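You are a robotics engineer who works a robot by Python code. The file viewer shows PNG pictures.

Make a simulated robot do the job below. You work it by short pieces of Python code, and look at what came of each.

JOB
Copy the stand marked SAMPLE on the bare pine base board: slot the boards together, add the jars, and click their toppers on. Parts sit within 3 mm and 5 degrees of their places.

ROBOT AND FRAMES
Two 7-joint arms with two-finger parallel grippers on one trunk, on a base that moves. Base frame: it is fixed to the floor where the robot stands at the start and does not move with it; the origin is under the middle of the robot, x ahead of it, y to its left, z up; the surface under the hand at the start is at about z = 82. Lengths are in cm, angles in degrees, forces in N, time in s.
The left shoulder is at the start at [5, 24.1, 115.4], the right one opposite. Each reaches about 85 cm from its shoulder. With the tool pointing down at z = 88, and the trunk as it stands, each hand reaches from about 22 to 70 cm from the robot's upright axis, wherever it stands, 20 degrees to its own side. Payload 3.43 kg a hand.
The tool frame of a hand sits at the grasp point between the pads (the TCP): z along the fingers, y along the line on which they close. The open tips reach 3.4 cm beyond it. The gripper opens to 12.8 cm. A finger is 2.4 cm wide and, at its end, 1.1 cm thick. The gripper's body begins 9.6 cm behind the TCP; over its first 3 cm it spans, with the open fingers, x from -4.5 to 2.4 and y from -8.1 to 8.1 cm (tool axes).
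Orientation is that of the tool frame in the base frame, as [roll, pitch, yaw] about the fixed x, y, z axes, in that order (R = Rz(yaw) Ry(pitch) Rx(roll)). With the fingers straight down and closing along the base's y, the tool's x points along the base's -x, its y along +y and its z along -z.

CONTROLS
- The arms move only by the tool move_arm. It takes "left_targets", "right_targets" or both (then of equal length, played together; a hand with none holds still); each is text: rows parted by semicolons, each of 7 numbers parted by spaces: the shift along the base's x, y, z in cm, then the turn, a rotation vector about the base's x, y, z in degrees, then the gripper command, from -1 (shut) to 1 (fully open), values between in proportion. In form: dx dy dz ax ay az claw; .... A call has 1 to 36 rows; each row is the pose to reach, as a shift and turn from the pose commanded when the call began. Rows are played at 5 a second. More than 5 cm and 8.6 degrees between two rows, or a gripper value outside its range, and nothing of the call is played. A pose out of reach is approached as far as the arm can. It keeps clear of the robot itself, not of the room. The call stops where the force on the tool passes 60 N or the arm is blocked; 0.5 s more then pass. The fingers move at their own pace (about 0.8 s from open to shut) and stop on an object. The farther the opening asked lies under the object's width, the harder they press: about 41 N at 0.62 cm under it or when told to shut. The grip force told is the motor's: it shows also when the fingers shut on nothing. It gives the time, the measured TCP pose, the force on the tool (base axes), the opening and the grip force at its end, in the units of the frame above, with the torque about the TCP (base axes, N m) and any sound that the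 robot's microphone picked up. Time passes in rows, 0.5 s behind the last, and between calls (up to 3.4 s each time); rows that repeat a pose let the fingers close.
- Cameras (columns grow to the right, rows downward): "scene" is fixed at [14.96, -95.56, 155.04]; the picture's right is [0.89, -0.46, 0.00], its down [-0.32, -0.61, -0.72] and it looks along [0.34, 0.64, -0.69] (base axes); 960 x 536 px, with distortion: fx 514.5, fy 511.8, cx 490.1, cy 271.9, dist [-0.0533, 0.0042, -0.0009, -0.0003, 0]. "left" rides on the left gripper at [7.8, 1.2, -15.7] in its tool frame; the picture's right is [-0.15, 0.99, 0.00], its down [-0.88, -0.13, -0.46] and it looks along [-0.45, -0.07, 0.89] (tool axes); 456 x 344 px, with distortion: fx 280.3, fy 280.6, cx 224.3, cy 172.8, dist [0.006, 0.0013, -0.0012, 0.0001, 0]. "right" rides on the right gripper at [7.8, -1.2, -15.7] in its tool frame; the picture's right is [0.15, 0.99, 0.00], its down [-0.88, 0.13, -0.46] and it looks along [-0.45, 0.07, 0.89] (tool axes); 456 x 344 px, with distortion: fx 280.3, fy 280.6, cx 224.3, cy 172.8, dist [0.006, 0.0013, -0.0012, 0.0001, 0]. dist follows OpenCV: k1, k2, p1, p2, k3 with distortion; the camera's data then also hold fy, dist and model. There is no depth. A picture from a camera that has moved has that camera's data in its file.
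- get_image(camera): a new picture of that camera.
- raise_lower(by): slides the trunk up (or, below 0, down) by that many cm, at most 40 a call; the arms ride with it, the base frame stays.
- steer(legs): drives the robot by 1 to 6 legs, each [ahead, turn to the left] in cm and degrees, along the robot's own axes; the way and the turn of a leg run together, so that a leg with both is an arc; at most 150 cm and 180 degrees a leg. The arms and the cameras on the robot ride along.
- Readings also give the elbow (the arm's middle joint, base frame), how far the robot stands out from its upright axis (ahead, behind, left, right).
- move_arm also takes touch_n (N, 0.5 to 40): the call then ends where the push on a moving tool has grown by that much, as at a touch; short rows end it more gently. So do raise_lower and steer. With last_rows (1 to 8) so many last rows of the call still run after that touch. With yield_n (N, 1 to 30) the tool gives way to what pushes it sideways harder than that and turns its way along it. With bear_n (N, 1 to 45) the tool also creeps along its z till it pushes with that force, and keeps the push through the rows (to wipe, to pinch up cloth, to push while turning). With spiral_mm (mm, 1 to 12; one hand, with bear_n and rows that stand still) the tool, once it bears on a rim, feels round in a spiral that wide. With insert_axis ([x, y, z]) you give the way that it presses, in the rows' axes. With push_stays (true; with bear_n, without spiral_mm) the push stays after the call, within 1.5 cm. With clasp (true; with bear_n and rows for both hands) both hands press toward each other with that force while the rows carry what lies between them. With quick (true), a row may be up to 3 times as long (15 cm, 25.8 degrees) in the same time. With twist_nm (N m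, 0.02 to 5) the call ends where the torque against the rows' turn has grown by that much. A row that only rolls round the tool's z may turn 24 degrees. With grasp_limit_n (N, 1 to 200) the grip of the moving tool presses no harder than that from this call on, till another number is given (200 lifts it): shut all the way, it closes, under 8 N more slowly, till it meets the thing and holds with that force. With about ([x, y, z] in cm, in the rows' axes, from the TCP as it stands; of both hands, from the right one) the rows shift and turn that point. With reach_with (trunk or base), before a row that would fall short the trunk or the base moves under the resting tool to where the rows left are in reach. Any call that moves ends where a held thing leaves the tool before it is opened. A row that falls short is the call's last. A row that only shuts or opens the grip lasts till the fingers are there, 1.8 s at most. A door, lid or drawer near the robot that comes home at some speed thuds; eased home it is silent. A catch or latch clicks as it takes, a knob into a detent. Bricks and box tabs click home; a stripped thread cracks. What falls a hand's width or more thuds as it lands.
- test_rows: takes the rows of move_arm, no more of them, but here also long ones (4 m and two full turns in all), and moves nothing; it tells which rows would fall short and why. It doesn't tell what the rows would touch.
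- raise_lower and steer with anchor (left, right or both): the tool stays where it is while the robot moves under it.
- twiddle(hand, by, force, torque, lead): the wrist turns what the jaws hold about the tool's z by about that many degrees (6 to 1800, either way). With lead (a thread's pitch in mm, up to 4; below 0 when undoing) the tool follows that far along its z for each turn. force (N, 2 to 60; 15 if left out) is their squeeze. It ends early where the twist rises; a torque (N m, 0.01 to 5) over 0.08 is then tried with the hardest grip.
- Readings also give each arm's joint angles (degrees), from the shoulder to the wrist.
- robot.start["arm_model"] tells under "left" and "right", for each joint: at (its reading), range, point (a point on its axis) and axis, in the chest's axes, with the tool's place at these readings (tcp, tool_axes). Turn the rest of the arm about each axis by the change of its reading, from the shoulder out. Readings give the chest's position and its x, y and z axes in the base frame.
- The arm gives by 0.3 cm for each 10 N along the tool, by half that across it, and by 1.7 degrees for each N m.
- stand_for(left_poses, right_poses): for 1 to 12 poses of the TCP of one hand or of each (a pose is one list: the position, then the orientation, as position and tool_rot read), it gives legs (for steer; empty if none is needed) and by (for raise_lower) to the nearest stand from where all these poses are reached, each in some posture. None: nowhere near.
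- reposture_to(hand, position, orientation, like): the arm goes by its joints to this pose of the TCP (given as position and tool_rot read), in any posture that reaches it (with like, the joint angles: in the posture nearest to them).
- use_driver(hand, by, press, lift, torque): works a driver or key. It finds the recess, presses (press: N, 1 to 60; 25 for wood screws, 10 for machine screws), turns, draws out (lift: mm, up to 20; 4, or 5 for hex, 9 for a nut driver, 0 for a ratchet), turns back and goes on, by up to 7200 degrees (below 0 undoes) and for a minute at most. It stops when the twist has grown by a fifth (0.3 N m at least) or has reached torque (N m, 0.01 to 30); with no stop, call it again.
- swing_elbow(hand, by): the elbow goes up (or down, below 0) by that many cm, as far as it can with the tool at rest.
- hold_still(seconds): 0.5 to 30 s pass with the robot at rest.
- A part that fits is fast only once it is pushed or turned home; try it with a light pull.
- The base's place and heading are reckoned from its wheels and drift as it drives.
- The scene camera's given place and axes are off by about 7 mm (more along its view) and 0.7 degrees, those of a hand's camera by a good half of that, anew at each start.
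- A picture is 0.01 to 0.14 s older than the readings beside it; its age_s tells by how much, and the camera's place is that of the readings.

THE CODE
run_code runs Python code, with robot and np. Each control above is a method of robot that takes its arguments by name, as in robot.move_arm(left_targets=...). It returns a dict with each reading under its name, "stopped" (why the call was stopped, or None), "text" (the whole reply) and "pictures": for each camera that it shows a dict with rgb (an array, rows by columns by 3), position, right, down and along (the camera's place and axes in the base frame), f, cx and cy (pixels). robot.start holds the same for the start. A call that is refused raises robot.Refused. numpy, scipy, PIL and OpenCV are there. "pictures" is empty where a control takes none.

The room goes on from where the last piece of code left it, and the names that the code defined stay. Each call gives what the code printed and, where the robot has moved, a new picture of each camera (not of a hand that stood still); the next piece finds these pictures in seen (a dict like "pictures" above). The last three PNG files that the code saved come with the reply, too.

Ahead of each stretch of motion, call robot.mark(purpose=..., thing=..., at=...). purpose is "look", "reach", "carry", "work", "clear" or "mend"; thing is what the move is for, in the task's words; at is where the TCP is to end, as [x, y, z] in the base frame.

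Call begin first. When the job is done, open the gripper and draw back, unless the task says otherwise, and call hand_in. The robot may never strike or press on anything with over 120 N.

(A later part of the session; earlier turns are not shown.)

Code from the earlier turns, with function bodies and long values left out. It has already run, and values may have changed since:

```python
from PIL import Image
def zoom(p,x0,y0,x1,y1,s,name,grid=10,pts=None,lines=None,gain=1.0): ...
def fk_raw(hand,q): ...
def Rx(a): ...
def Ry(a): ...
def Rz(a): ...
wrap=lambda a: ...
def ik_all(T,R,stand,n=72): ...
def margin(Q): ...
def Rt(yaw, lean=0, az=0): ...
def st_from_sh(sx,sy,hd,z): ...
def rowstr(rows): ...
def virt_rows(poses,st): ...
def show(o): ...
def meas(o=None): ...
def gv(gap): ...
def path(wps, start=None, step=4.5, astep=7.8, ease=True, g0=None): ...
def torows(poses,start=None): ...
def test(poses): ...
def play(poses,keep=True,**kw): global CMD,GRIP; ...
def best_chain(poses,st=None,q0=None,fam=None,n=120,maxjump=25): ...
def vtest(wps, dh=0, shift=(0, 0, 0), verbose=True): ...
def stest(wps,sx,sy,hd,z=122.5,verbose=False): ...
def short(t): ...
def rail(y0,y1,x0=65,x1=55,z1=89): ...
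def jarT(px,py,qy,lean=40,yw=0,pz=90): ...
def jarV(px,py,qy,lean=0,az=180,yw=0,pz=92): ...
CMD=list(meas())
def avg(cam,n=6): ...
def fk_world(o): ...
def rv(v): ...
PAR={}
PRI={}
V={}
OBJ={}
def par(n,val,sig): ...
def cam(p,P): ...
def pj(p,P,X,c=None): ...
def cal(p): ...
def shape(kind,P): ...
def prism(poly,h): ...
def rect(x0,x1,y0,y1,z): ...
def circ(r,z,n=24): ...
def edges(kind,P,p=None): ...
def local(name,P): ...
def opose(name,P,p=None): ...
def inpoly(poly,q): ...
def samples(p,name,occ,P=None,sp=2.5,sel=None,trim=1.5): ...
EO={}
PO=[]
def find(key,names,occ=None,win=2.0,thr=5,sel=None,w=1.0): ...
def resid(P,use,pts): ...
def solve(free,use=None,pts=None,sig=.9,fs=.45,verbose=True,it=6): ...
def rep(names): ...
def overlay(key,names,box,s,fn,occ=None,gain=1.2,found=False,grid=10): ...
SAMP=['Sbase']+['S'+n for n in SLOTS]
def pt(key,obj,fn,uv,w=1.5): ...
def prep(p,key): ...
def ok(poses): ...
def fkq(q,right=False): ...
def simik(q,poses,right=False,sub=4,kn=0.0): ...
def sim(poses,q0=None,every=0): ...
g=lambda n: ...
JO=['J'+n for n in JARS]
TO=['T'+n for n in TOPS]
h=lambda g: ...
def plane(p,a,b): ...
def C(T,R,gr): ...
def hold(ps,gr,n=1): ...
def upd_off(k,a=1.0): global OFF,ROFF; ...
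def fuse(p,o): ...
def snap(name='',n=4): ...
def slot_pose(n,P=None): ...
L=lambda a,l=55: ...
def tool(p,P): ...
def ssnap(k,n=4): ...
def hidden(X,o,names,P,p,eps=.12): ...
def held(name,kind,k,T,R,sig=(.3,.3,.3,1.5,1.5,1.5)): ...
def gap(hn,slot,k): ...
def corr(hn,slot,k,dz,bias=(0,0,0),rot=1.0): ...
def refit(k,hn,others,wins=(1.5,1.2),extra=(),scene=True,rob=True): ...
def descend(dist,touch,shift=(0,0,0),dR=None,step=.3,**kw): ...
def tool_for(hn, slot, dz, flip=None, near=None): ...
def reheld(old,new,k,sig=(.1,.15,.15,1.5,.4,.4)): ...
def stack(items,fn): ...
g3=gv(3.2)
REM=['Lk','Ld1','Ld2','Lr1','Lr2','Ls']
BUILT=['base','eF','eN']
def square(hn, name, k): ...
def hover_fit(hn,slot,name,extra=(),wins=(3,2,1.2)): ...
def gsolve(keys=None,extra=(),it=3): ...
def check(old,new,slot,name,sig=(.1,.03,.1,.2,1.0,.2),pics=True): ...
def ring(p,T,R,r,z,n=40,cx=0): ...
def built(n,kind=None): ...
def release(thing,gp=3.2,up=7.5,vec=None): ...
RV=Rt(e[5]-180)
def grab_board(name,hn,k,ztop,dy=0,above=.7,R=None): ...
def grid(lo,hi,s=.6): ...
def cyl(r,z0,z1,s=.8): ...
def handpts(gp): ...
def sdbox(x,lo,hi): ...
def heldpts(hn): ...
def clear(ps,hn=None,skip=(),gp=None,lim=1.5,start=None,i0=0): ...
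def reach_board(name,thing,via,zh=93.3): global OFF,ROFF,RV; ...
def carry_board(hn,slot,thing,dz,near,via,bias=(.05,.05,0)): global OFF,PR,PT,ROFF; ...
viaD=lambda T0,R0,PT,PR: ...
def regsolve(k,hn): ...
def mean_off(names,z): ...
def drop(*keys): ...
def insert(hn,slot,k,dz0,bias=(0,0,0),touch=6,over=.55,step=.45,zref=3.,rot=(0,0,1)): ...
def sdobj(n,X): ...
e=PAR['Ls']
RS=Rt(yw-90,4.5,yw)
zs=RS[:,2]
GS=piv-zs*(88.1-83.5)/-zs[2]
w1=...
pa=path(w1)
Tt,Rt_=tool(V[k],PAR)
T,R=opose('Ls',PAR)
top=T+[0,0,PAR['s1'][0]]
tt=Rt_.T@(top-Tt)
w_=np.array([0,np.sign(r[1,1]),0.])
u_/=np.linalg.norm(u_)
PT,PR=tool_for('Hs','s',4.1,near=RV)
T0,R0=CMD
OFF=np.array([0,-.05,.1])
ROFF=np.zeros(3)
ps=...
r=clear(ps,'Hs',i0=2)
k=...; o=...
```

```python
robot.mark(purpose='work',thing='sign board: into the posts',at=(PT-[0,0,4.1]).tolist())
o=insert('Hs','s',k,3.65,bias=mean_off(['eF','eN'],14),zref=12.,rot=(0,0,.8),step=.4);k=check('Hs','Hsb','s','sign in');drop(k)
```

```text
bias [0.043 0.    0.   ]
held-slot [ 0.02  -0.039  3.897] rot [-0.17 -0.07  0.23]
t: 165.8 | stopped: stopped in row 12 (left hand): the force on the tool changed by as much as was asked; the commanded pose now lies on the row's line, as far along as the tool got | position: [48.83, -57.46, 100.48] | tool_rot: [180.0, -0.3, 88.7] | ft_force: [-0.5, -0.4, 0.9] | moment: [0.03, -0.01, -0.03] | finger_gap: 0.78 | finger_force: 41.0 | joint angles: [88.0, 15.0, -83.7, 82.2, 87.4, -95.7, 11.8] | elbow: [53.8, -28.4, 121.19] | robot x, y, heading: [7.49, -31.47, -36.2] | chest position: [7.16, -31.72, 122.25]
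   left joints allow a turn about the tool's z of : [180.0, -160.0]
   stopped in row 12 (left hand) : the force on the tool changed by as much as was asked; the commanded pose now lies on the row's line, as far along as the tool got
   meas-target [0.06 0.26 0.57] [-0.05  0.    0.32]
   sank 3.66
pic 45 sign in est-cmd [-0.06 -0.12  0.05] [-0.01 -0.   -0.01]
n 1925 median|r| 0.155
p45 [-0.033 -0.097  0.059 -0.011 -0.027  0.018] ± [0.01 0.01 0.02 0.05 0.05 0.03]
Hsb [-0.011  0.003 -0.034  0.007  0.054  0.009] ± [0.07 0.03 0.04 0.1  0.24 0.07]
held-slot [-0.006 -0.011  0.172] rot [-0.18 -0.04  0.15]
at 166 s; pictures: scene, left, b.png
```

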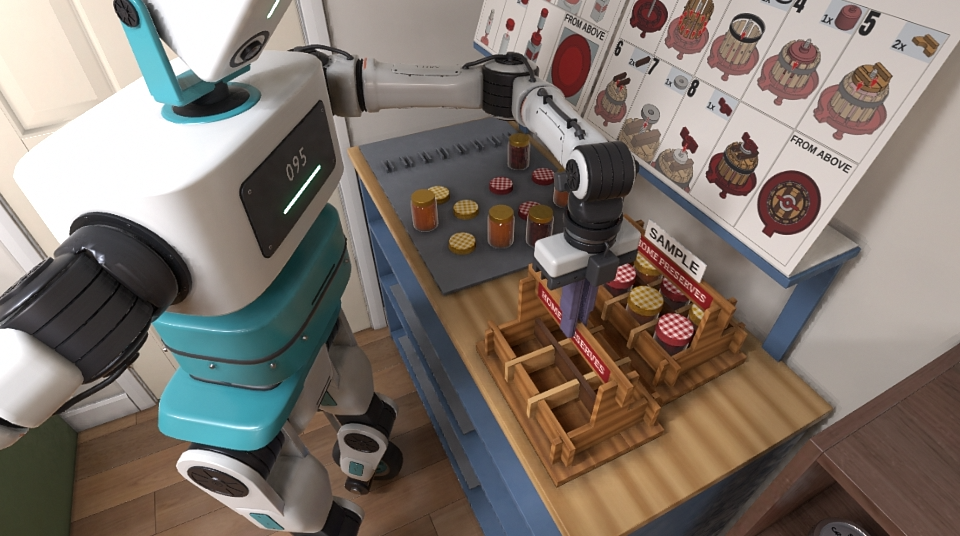

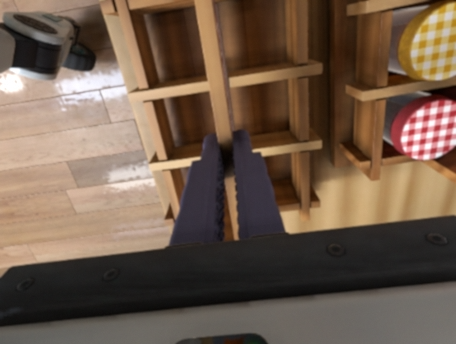

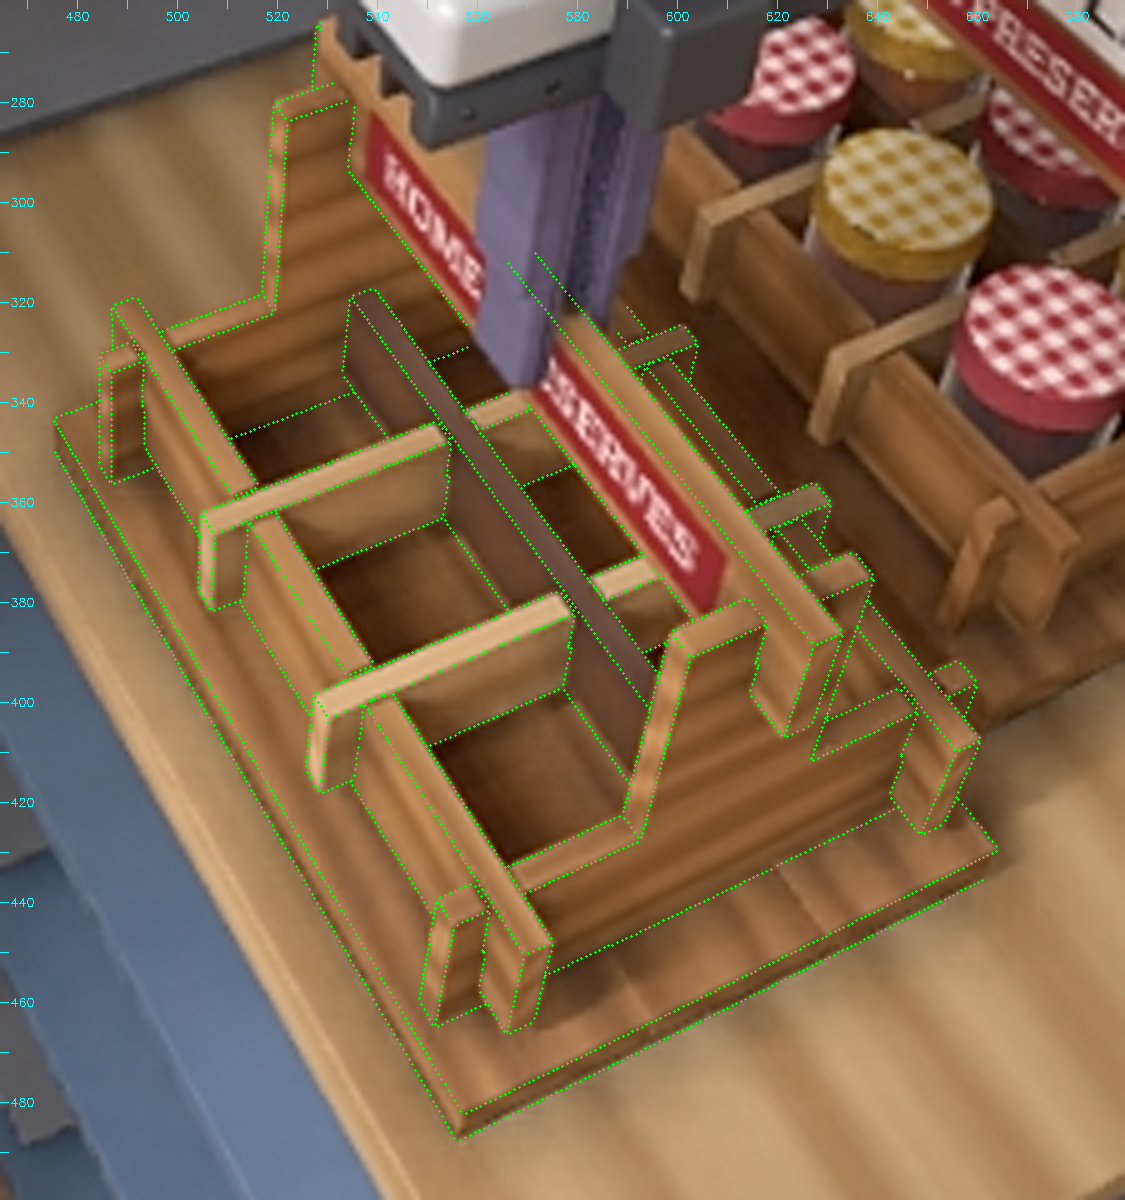

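```python
import inspect
k=snap('sign held');sk=ssnap(k);print(k,sk)
zoom(V[sk],440,170,760,500,3,'a.png',gain=1.2,grid=20)
zoom(V[sk],0,0,960,536,1,'b.png',grid=0)
Image.fromarray(V[k]['rgb']).resize((912,688)).save('c.png')
print({n:PAR[n].round(2) for n in PAR if len(PAR[n])==1})
print([n for n in OBJ]); print(SAMP)
print(last['text'])
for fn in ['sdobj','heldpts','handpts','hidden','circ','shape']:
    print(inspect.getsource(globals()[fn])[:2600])
```

```text
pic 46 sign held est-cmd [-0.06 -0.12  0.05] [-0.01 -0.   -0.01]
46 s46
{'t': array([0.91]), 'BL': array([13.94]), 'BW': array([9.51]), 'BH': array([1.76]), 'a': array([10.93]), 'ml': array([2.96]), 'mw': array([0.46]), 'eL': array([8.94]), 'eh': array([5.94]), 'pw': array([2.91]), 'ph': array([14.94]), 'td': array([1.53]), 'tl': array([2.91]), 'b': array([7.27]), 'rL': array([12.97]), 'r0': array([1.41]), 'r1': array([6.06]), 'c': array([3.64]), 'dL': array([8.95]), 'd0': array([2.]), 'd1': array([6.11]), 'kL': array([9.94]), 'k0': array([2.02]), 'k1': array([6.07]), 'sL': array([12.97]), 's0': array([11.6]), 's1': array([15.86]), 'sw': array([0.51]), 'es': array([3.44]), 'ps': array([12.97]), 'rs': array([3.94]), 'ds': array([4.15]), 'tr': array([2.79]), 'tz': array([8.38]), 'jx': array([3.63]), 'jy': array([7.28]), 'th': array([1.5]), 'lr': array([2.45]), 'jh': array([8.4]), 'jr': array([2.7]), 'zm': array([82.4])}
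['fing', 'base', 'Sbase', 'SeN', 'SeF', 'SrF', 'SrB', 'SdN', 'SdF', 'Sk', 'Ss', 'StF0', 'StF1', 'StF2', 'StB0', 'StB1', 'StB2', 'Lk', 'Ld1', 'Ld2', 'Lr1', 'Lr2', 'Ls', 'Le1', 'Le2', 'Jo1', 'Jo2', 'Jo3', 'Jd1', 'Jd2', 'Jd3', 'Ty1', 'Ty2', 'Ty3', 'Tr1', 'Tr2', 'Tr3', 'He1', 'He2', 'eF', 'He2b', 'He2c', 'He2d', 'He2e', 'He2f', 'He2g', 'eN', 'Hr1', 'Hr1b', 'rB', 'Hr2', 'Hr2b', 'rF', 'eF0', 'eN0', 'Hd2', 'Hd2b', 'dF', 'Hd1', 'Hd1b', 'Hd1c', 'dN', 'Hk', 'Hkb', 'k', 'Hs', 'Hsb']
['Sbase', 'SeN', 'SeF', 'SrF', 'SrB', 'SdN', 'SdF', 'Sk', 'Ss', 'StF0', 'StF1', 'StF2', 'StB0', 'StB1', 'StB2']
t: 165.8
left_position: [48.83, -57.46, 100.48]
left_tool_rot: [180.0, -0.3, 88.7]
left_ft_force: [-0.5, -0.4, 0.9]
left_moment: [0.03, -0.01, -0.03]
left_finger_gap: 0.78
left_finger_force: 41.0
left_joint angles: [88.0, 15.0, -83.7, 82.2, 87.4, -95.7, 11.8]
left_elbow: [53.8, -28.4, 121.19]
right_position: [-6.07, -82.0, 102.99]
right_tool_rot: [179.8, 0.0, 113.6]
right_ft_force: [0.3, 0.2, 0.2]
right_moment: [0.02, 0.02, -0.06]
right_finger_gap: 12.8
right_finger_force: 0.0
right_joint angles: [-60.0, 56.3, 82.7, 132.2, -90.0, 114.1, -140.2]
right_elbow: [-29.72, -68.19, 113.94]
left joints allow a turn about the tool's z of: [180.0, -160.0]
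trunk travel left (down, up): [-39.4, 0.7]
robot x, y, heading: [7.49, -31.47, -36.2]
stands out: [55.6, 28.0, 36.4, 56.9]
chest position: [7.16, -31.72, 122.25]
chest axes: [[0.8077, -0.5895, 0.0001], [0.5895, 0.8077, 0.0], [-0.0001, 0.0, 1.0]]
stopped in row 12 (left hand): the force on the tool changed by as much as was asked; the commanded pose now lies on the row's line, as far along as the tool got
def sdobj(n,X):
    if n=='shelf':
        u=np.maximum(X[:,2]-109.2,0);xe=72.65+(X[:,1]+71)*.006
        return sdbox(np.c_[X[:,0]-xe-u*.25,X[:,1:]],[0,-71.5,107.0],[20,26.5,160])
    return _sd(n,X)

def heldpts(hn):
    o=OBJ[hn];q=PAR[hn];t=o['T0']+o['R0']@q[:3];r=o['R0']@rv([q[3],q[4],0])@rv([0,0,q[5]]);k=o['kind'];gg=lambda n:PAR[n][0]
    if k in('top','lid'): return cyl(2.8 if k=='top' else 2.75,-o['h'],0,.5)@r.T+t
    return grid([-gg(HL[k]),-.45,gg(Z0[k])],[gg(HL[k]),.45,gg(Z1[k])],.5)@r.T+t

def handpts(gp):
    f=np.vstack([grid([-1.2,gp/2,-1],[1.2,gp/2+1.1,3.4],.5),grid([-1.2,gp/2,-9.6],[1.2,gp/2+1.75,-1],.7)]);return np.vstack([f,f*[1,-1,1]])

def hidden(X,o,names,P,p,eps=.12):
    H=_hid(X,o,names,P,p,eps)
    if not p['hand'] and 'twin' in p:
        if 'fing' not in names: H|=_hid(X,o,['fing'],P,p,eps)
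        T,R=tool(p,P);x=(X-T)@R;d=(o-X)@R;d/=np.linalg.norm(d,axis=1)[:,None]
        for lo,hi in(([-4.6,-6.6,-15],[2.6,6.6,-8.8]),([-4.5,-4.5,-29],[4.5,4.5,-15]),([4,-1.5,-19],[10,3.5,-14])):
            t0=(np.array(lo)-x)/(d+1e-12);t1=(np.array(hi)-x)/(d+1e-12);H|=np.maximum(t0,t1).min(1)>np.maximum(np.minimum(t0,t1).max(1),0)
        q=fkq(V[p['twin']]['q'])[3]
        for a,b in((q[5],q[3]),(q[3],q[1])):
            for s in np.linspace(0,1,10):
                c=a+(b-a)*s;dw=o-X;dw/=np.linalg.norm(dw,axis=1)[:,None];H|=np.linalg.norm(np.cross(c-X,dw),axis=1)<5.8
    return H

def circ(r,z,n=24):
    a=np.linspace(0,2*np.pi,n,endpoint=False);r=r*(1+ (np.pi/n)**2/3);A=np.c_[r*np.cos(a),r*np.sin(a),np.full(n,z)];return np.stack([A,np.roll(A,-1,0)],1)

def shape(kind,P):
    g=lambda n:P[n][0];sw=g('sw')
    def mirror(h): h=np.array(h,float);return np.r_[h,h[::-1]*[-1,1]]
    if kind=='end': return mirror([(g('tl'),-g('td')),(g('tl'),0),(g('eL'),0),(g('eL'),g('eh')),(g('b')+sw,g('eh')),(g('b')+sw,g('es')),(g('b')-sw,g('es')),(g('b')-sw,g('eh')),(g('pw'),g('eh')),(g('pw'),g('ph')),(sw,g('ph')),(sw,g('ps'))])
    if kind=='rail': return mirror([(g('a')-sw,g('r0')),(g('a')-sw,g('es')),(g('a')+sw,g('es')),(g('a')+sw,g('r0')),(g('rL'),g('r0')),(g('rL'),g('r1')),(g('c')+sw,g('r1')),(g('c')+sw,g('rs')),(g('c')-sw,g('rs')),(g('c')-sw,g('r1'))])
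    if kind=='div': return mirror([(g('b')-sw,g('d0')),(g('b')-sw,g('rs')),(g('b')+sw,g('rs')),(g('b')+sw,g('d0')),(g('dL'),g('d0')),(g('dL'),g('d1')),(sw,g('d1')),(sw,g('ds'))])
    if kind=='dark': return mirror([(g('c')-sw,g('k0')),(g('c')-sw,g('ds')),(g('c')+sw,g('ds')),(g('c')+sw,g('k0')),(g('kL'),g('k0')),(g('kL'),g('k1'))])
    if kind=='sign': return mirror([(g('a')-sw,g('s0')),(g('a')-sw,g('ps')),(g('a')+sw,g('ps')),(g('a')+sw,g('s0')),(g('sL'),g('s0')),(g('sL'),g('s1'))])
at 166 s; pictures: a.png, b.png, c.png
```

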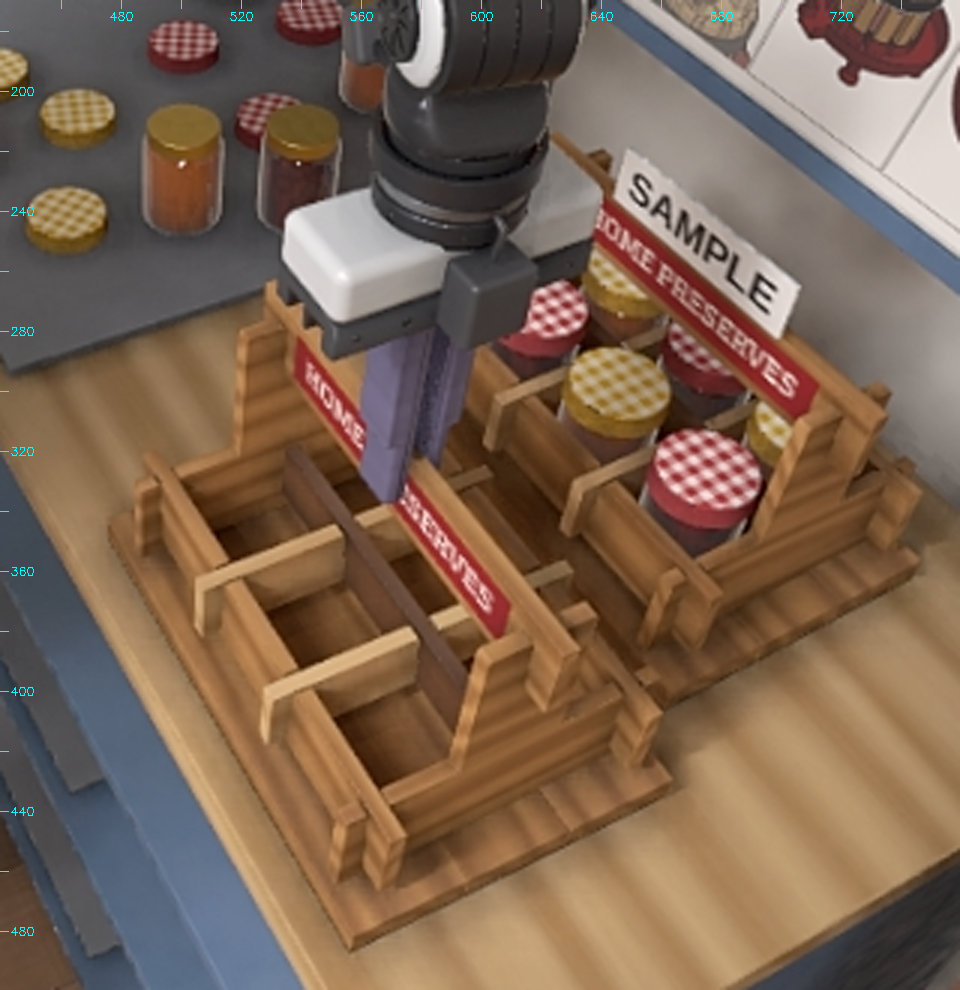

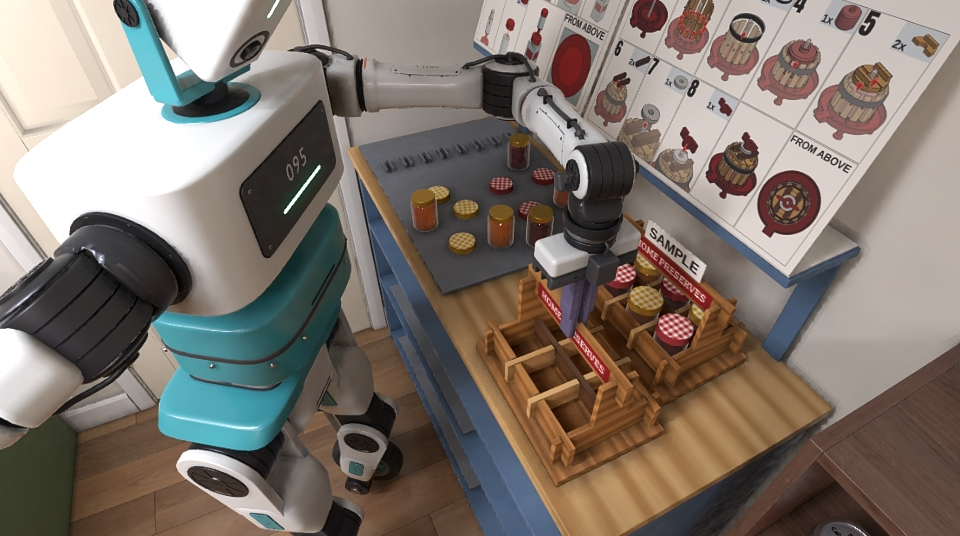

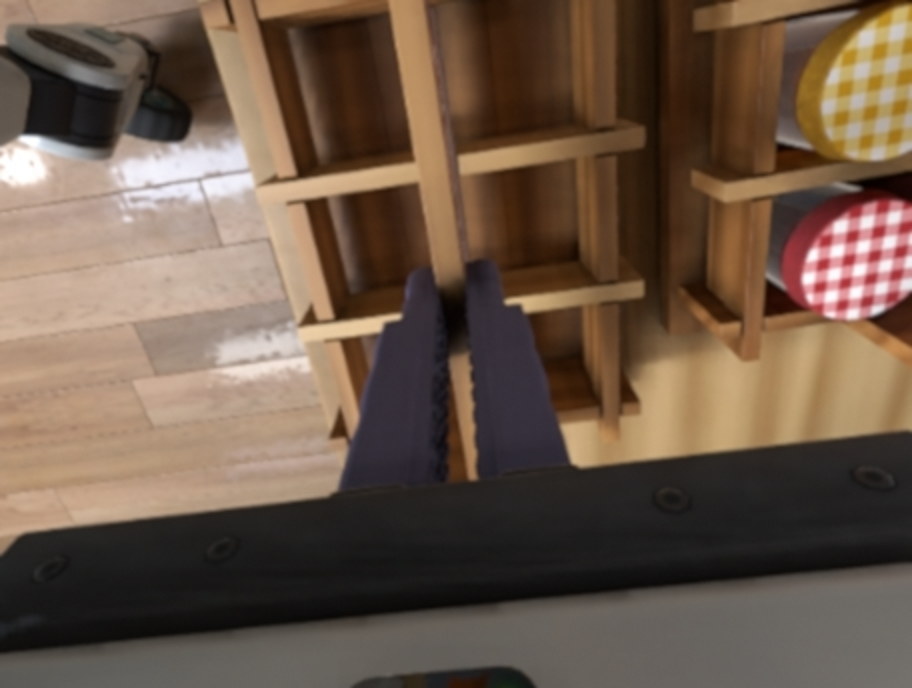

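```python
zoom(V[sk],400,125,580,265,6,'a.png',gain=1.2,grid=10)
zoom(V[sk],600,240,730,370,7,'b.png',gain=1.6,grid=10)
print(PAR['fw']); print({n:(PAR[n].round(2),OBJ[n]) for n in JO+TO})
print(OFF,ROFF)
```

```text
[1.061 3.284 0.038]
{'Jo1': (array([44.98, -7.23, 90.38,  0.  ,  0.  ,  0.  ]), {'kind': 'lid', 'mode': 'w', 'pose': 'Jo1', 'h': 8}), 'Jo2': (array([ 57.23, -19.55,  90.37,   0.  ,   0.  ,   0.  ]), {'kind': 'lid', 'mode': 'w', 'pose': 'Jo2', 'h': 8}), 'Jo3': (array([ 77.68, -13.64,  90.38,   0.  ,   0.  ,   0.  ]), {'kind': 'lid', 'mode': 'w', 'pose': 'Jo3', 'h': 8}), 'Jd1': (array([75.72,  5.83, 90.68,  0.  ,  0.  ,  0.  ]), {'kind': 'lid', 'mode': 'w', 'pose': 'Jd1', 'h': 8}), 'Jd2': (array([ 64.63, -23.34,  90.38,   0.  ,   0.  ,   0.  ]), {'kind': 'lid', 'mode': 'w', 'pose': 'Jd2', 'h': 8}), 'Jd3': (array([ 77.61, -22.63,  90.39,   0.  ,   0.  ,   0.  ]), {'kind': 'lid', 'mode': 'w', 'pose': 'Jd3', 'h': 8}), 'Ty1': (array([51.8,  2. , 83.9,  0. ,  0. ,  0. ]), {'kind': 'top', 'mode': 'w', 'pose': 'Ty1', 'h': 1.5}), 'Ty2': (array([55.4, -6.3, 83.9,  0. ,  0. ,  0. ]), {'kind': 'top', 'mode': 'w', 'pose': 'Ty2', 'h': 1.5}), 'Ty3': (array([ 49.3, -17.1,  83.9,   0. ,   0. ,   0. ]), {'kind': 'top', 'mode': 'w', 'pose': 'Ty3', 'h': 1.5}), 'Tr1': (array([67.3, -1.1, 83.9,  0. ,  0. ,  0. ]), {'kind': 'top', 'mode': 'w', 'pose': 'Tr1', 'h': 1.5}), 'Tr2': (array([78.7, -2.4, 83.9,  0. ,  0. ,  0. ]), {'kind': 'top', 'mode': 'w', 'pose': 'Tr2', 'h': 1.5}), 'Tr3': (array([ 68.5, -13.4,  83.9,   0. ,   0. ,   0. ]), {'kind': 'top', 'mode': 'w', 'pose': 'Tr3', 'h': 1.5})}
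[ 0.   -0.05  0.1 ] [0. 0. 0.]
at 166 s; pictures: a.png, b.png
```

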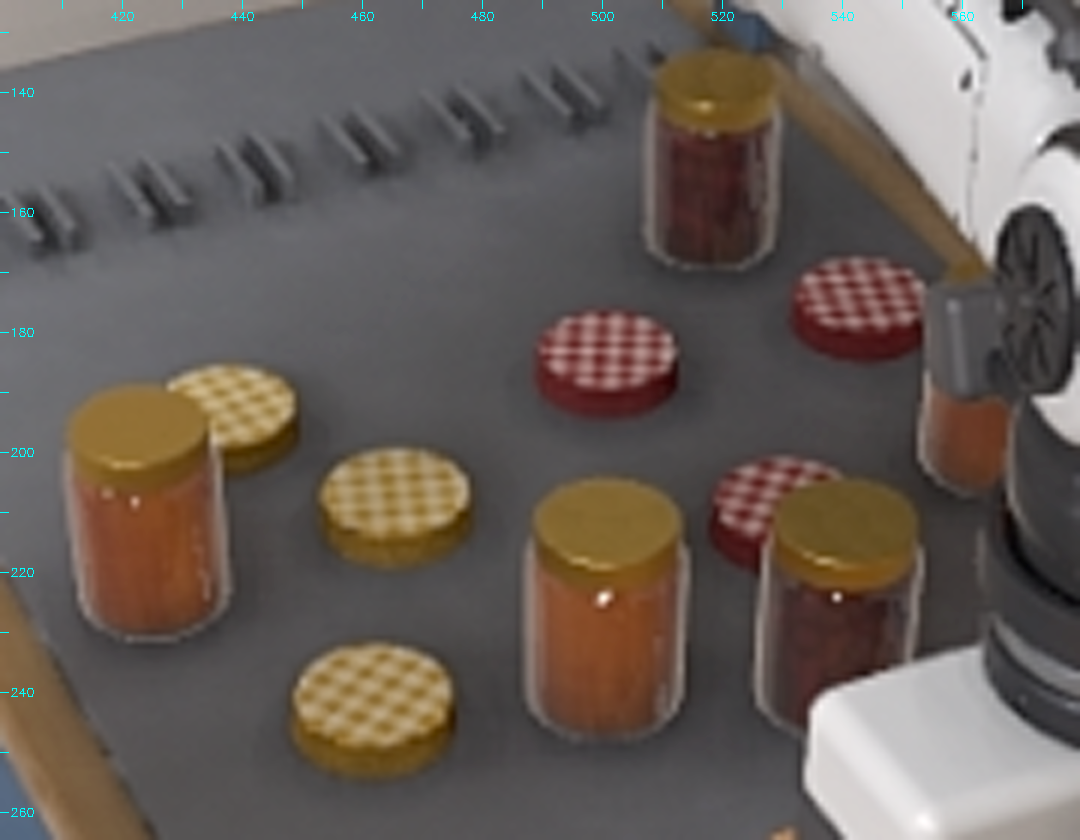

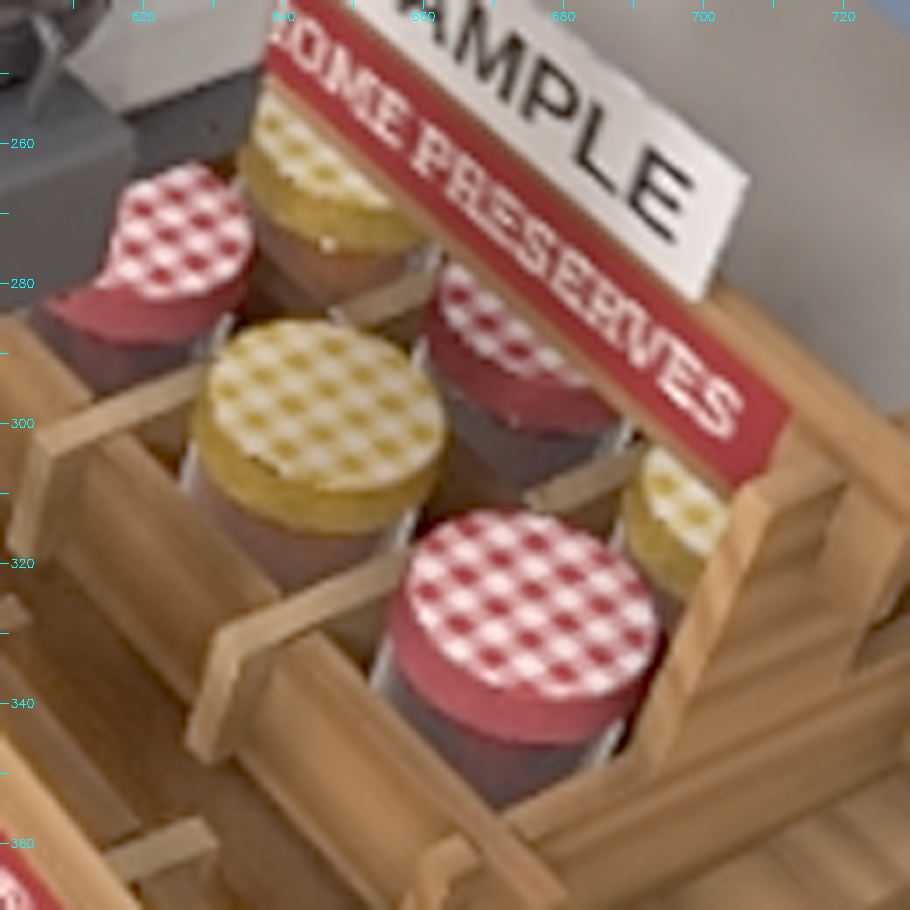

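```python
PAR['lr'][:]=2.55;PRI['lr']=(np.array([2.55]),np.array([.1]));PAR['jr'][:]=2.8
def RJ(yaw,lean): return Rz(yaw)@Rt(0,abs(lean),0 if lean>=0 else 180)
def gpose(c,R,cb=1.1,dzc=.4):
    z=R[:,2];d=(cb-dzc)*(-z[2]);return np.array(c,float)-[0,0,dzc]-(3.33-d)*z
for n in ['Jo1','Jo2','Jd2','Jd1','Ty2','Ty3','Tr1']: print(n,PRI[n][1])
built('s') if 's' not in BUILT else None
print(BUILT)
T0,R0=CMD
Rp=RJ(0,-12);c=PAR['Jo2'][:3]+[-.3,-.3,0];Tg=gpose(c,Rp);Th=Tg-4.5*Rp[:,2]
ps=[(T0,R0,gv(3.2))]+path([(T0+[0,0,3.6],R0,gv(3.2)),(T0+[3,5,5.0],RJ(-78,-2),gv(5)),((57.5,-34,102),RJ(-32,-8),gv(7.4)),(Th,Rp,gv(7.4))],g0=gv(3.2))
q=sim(ps,every=3);clear(ps,i0=1);print(test(ps))
for slot,yaw in(('tB0',21),('tB1',0),('tB2',-24)):
    Ts,Rs=slot_pose(slot);ct=Ts-[0,0,.25];Rq=RJ(yaw,-12);Tq=gpose(ct,Rq)
    p2=path([(Tg,Rp,-1),(Tg+[0,0,8.5],Rp,-1),((56.5,-40,Tq[2]+7.5),Rq,-1),(Tq+[3,0,7.3],Rq,-1),(Tq+[0,0,7],Rq,-1),(Tq,Rq,-1)],start=(Th,Rp))
    print(slot,Tq.round(1));sim(p2,q0=q);clear(p2[-1:],gp=6.2,start=p2[-1][:2])
```

```text
Jo1 [1.   1.   0.5  0.01 0.01 0.01]
Jo2 [1.   1.   0.5  0.01 0.01 0.01]
Jd2 [1.   1.   0.5  0.01 0.01 0.01]
Jd1 [1.   1.   0.5  0.01 0.01 0.01]
Ty2 [1.   1.   0.5  0.01 0.01 0.01]
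Ty3 [1.   1.   0.5  0.01 0.01 0.01]
Tr1 [1.   1.   0.5  0.01 0.01 0.01]
['base', 'eF', 'eN', 'rB', 'rF', 'dF', 'dN', 'k', 's']
   [ 49. -57. 100.] [ 88.  15. -84.  83.  88. -95.  12.] 0.0 [ 54. -28. 122.]
   [ 52. -53. 105.] [  94.   23.  -84.   87.   94. -100.   22.] 0.0 [ 55. -24. 125.]
   [ 55. -44. 104.] [ 95.  39. -87.  96.  98. -99.  38.] 0.0 [ 57. -16. 125.]
   [ 57. -35. 102.] [ 95.  55. -91. 104. 100. -97.  52.] 0.0 [ 55.  -7. 124.]
   [ 58. -25.  99.] [ 94.  74. -94. 110. 100. -94.  61.] 0.0 [ 51.   2. 123.]
SIM n 15 err 0.0 margins [ 75.  38.  51.  34.  64.  15. 109.] end [ 92.  83. -96. 110.  99. -91.  63.] elbow xmax 57.0 zmin 122.0 maxstep 6.0
CLEAR 15 {('fing', 's'): (1.05, 1)}
TEST 15 every row is in reach
every row is in reach
tB0 [ 52.7 -65.   94.1]
SIM n 17 err 0.0 margins [74. 25. 49. 31. 58. 18. 66.] end [ 87.   2. -95.  45. 103. -82.  99.] elbow xmax 57.0 zmin 120.0 maxstep 18.0
CLEAR 1 {('fing', 'eF'): (0.64, 0), ('fing', 'rB'): (0.98, 0), ('fing', 'dF'): (0.63, 0), ('fing', 'k'): (1.16, 0), ('fing', 's'): (0.94, 0)}
tB1 [ 52.9 -57.9  94.1]
SIM n 15 err 0.0 margins [74. 38. 49. 31. 58. 18. 86.] end [ 88.  15. -96.  64. 103. -84.  84.] elbow xmax 57.0 zmin 121.0 maxstep 12.0
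CLEAR 1 {('fing', 'dF'): (0.63, 0), ('fing', 'dN'): (0.63, 0)}
tB2 [ 53.  -50.9  94.1]
SIM n 14 err 0.0 margins [ 74.  48.  49.  31.  58.  17. 106.] end [ 89.  25. -98.  79. 102. -86.  65.] elbow xmax 56.0 zmin 122.0 maxstep 9.0
CLEAR 1 {('fing', 'eN'): (0.64, 0), ('fing', 'rB'): (0.98, 0), ('fing', 'dN'): (0.63, 0), ('fing', 'k'): (1.15, 0), ('fing', 's'): (0.93, 0)}
at 166 s; pictures: scene
```

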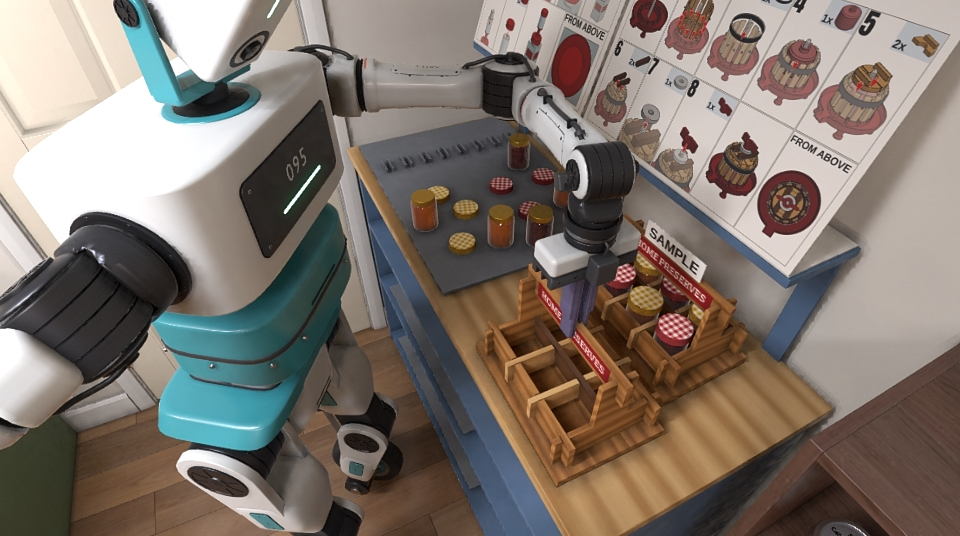

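```python
release('sign board',gp=3.2,up=3.8)
ps=path([(T0+[3,5,5.0],RJ(-78,-2),gv(5)),((57.5,-34,102),RJ(-32,-8),gv(7.4)),C(Th,Rp,gv(7.4))])
r=clear(ps)
robot.mark(purpose='reach',thing='orange jar',at=Th.tolist());play(ps)
k=snap('over o2');sk=ssnap(k)
overlay(k,['Jo2','Jd2'],(0,0,456,344),2,'a.png',occ=['Jo2','Jd2'],grid=20)
overlay(sk,BUILT,(465,260,690,500),5,'b.png')
```

```text
t: 167.1 | stopped: None | position: [48.96, -57.62, 104.35] | tool_rot: [180.0, -0.3, 88.7] | ft_force: [-0.5, -0.5, 0.6] | moment: [0.01, 0.01, 0.04] | finger_gap: 3.2 | finger_force: 0.2 | joint angles: [91.1, 14.5, -81.2, 81.1, 89.7, -99.4, 11.5] | elbow: [53.46, -28.29, 122.86] | robot x, y, heading: [7.48, -31.47, -36.2] | chest position: [7.17, -31.73, 122.25]
   left joints allow a turn about the tool's z of : [180.0, -160.0]
   meas-target [ 0.13 -0.16  0.07] [ 0. -0.  0.]
CLEAR 13 {}
t: 170.2 | stopped: None | position: [58.39, -19.76, 96.83] | tool_rot: [179.9, -12.2, 179.9] | ft_force: [0.0, -0.8, -0.4] | moment: [0.0, 0.0, 0.01] | finger_gap: 7.43 | finger_force: 0.0 | joint angles: [77.5, 82.7, -80.8, 110.2, 98.2, -93.1, 63.4] | elbow: [48.21, 6.0, 121.41] | robot x, y, heading: [7.49, -31.47, -36.2] | chest position: [7.21, -31.61, 122.13]
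   left joints allow a turn about the tool's z of : [230.0, -100.0]
   meas-target [-0.03  0.04 -0.03] [ 0.1   0.2  -0.12]
pic 47 over o2 est-cmd [-0.07 -0.   -0.08] [ 0.12  0.14 -0.16]
at 170 s; pictures: scene, left, a.png, b.png
```

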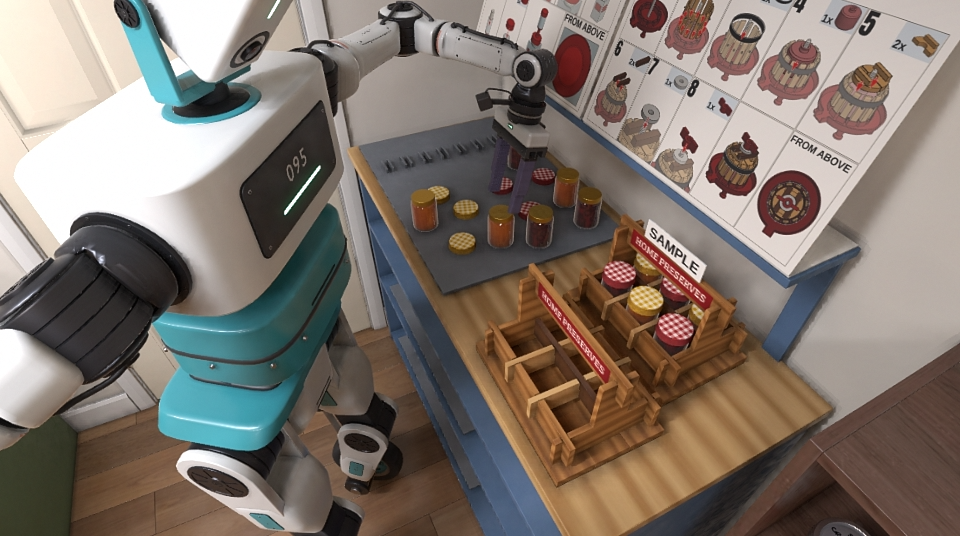

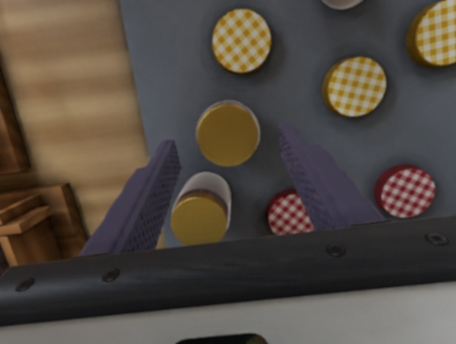

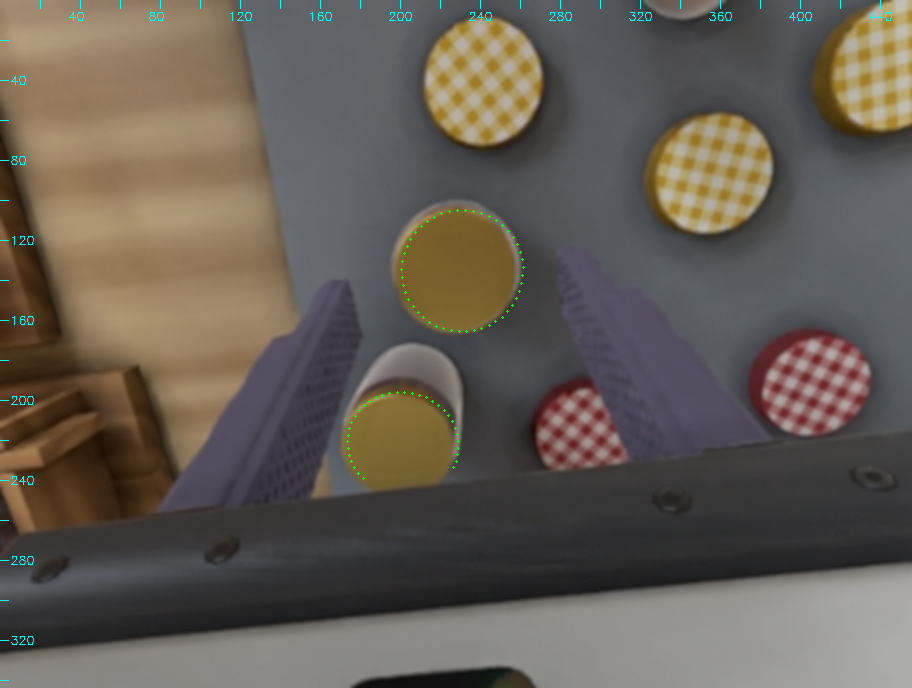

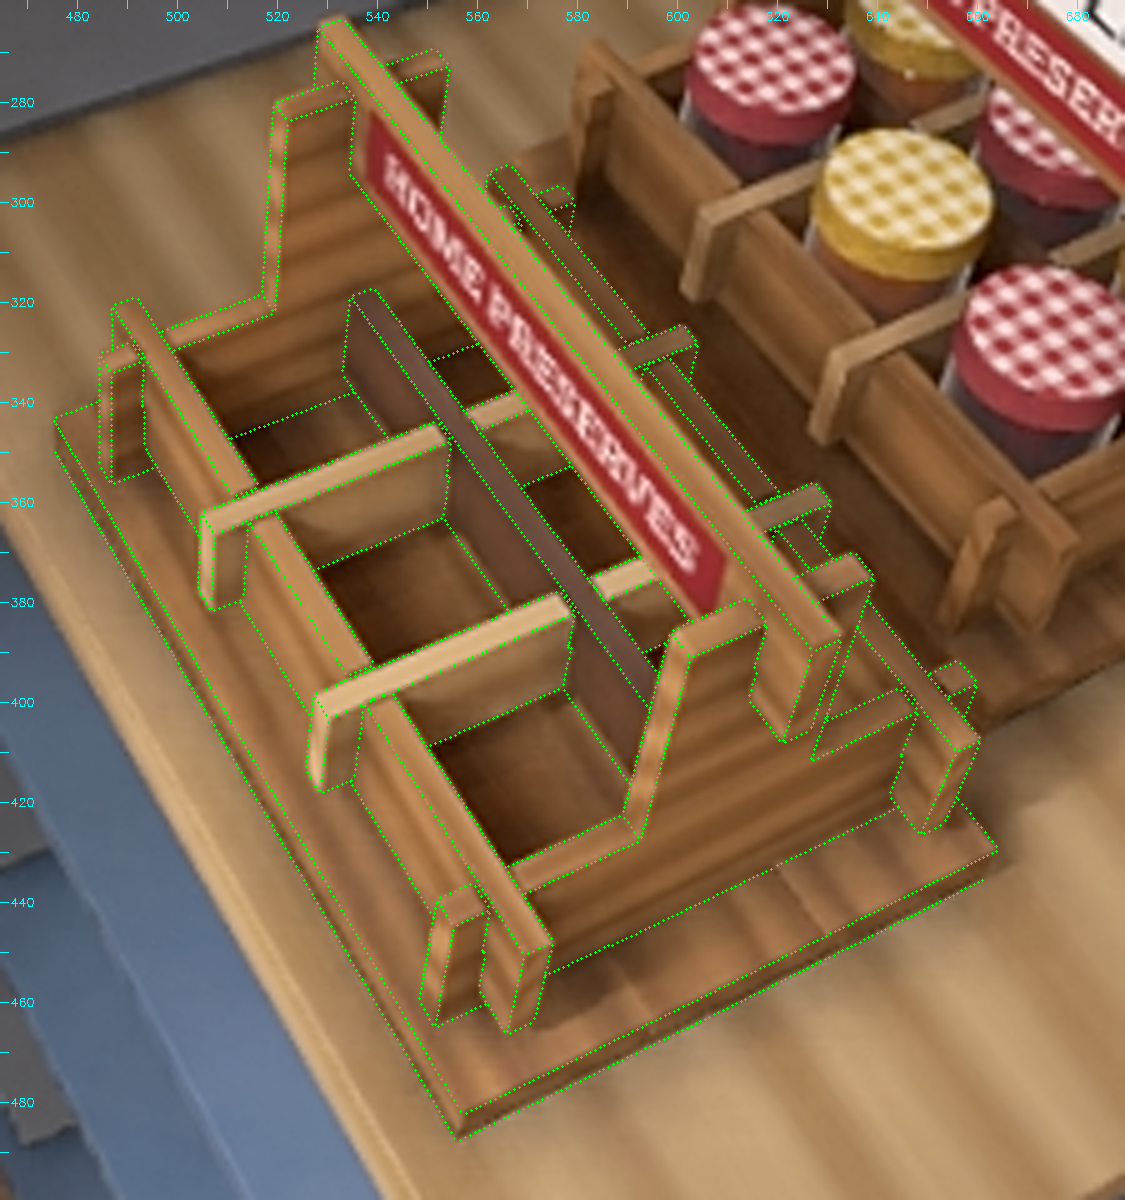

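```python
zoom(V[k],160,85,290,250,7,'a.png',gain=1.3)
zoom(V[sk],480,160,610,255,8,'b.png',gain=1.3)
find(sk,BUILT,win=1.5);solve(['As'],use=[(sk,'s')],pts=[]);rep(['As']);print(PO)
```

```text
n 134 median|r| 0.112
As [0.032 0.035 0.012 0.524 0.14  0.044] ± [0.07 0.07 0.09 0.3  0.2  0.13]
[]
at 170 s; pictures: a.png, b.png
```

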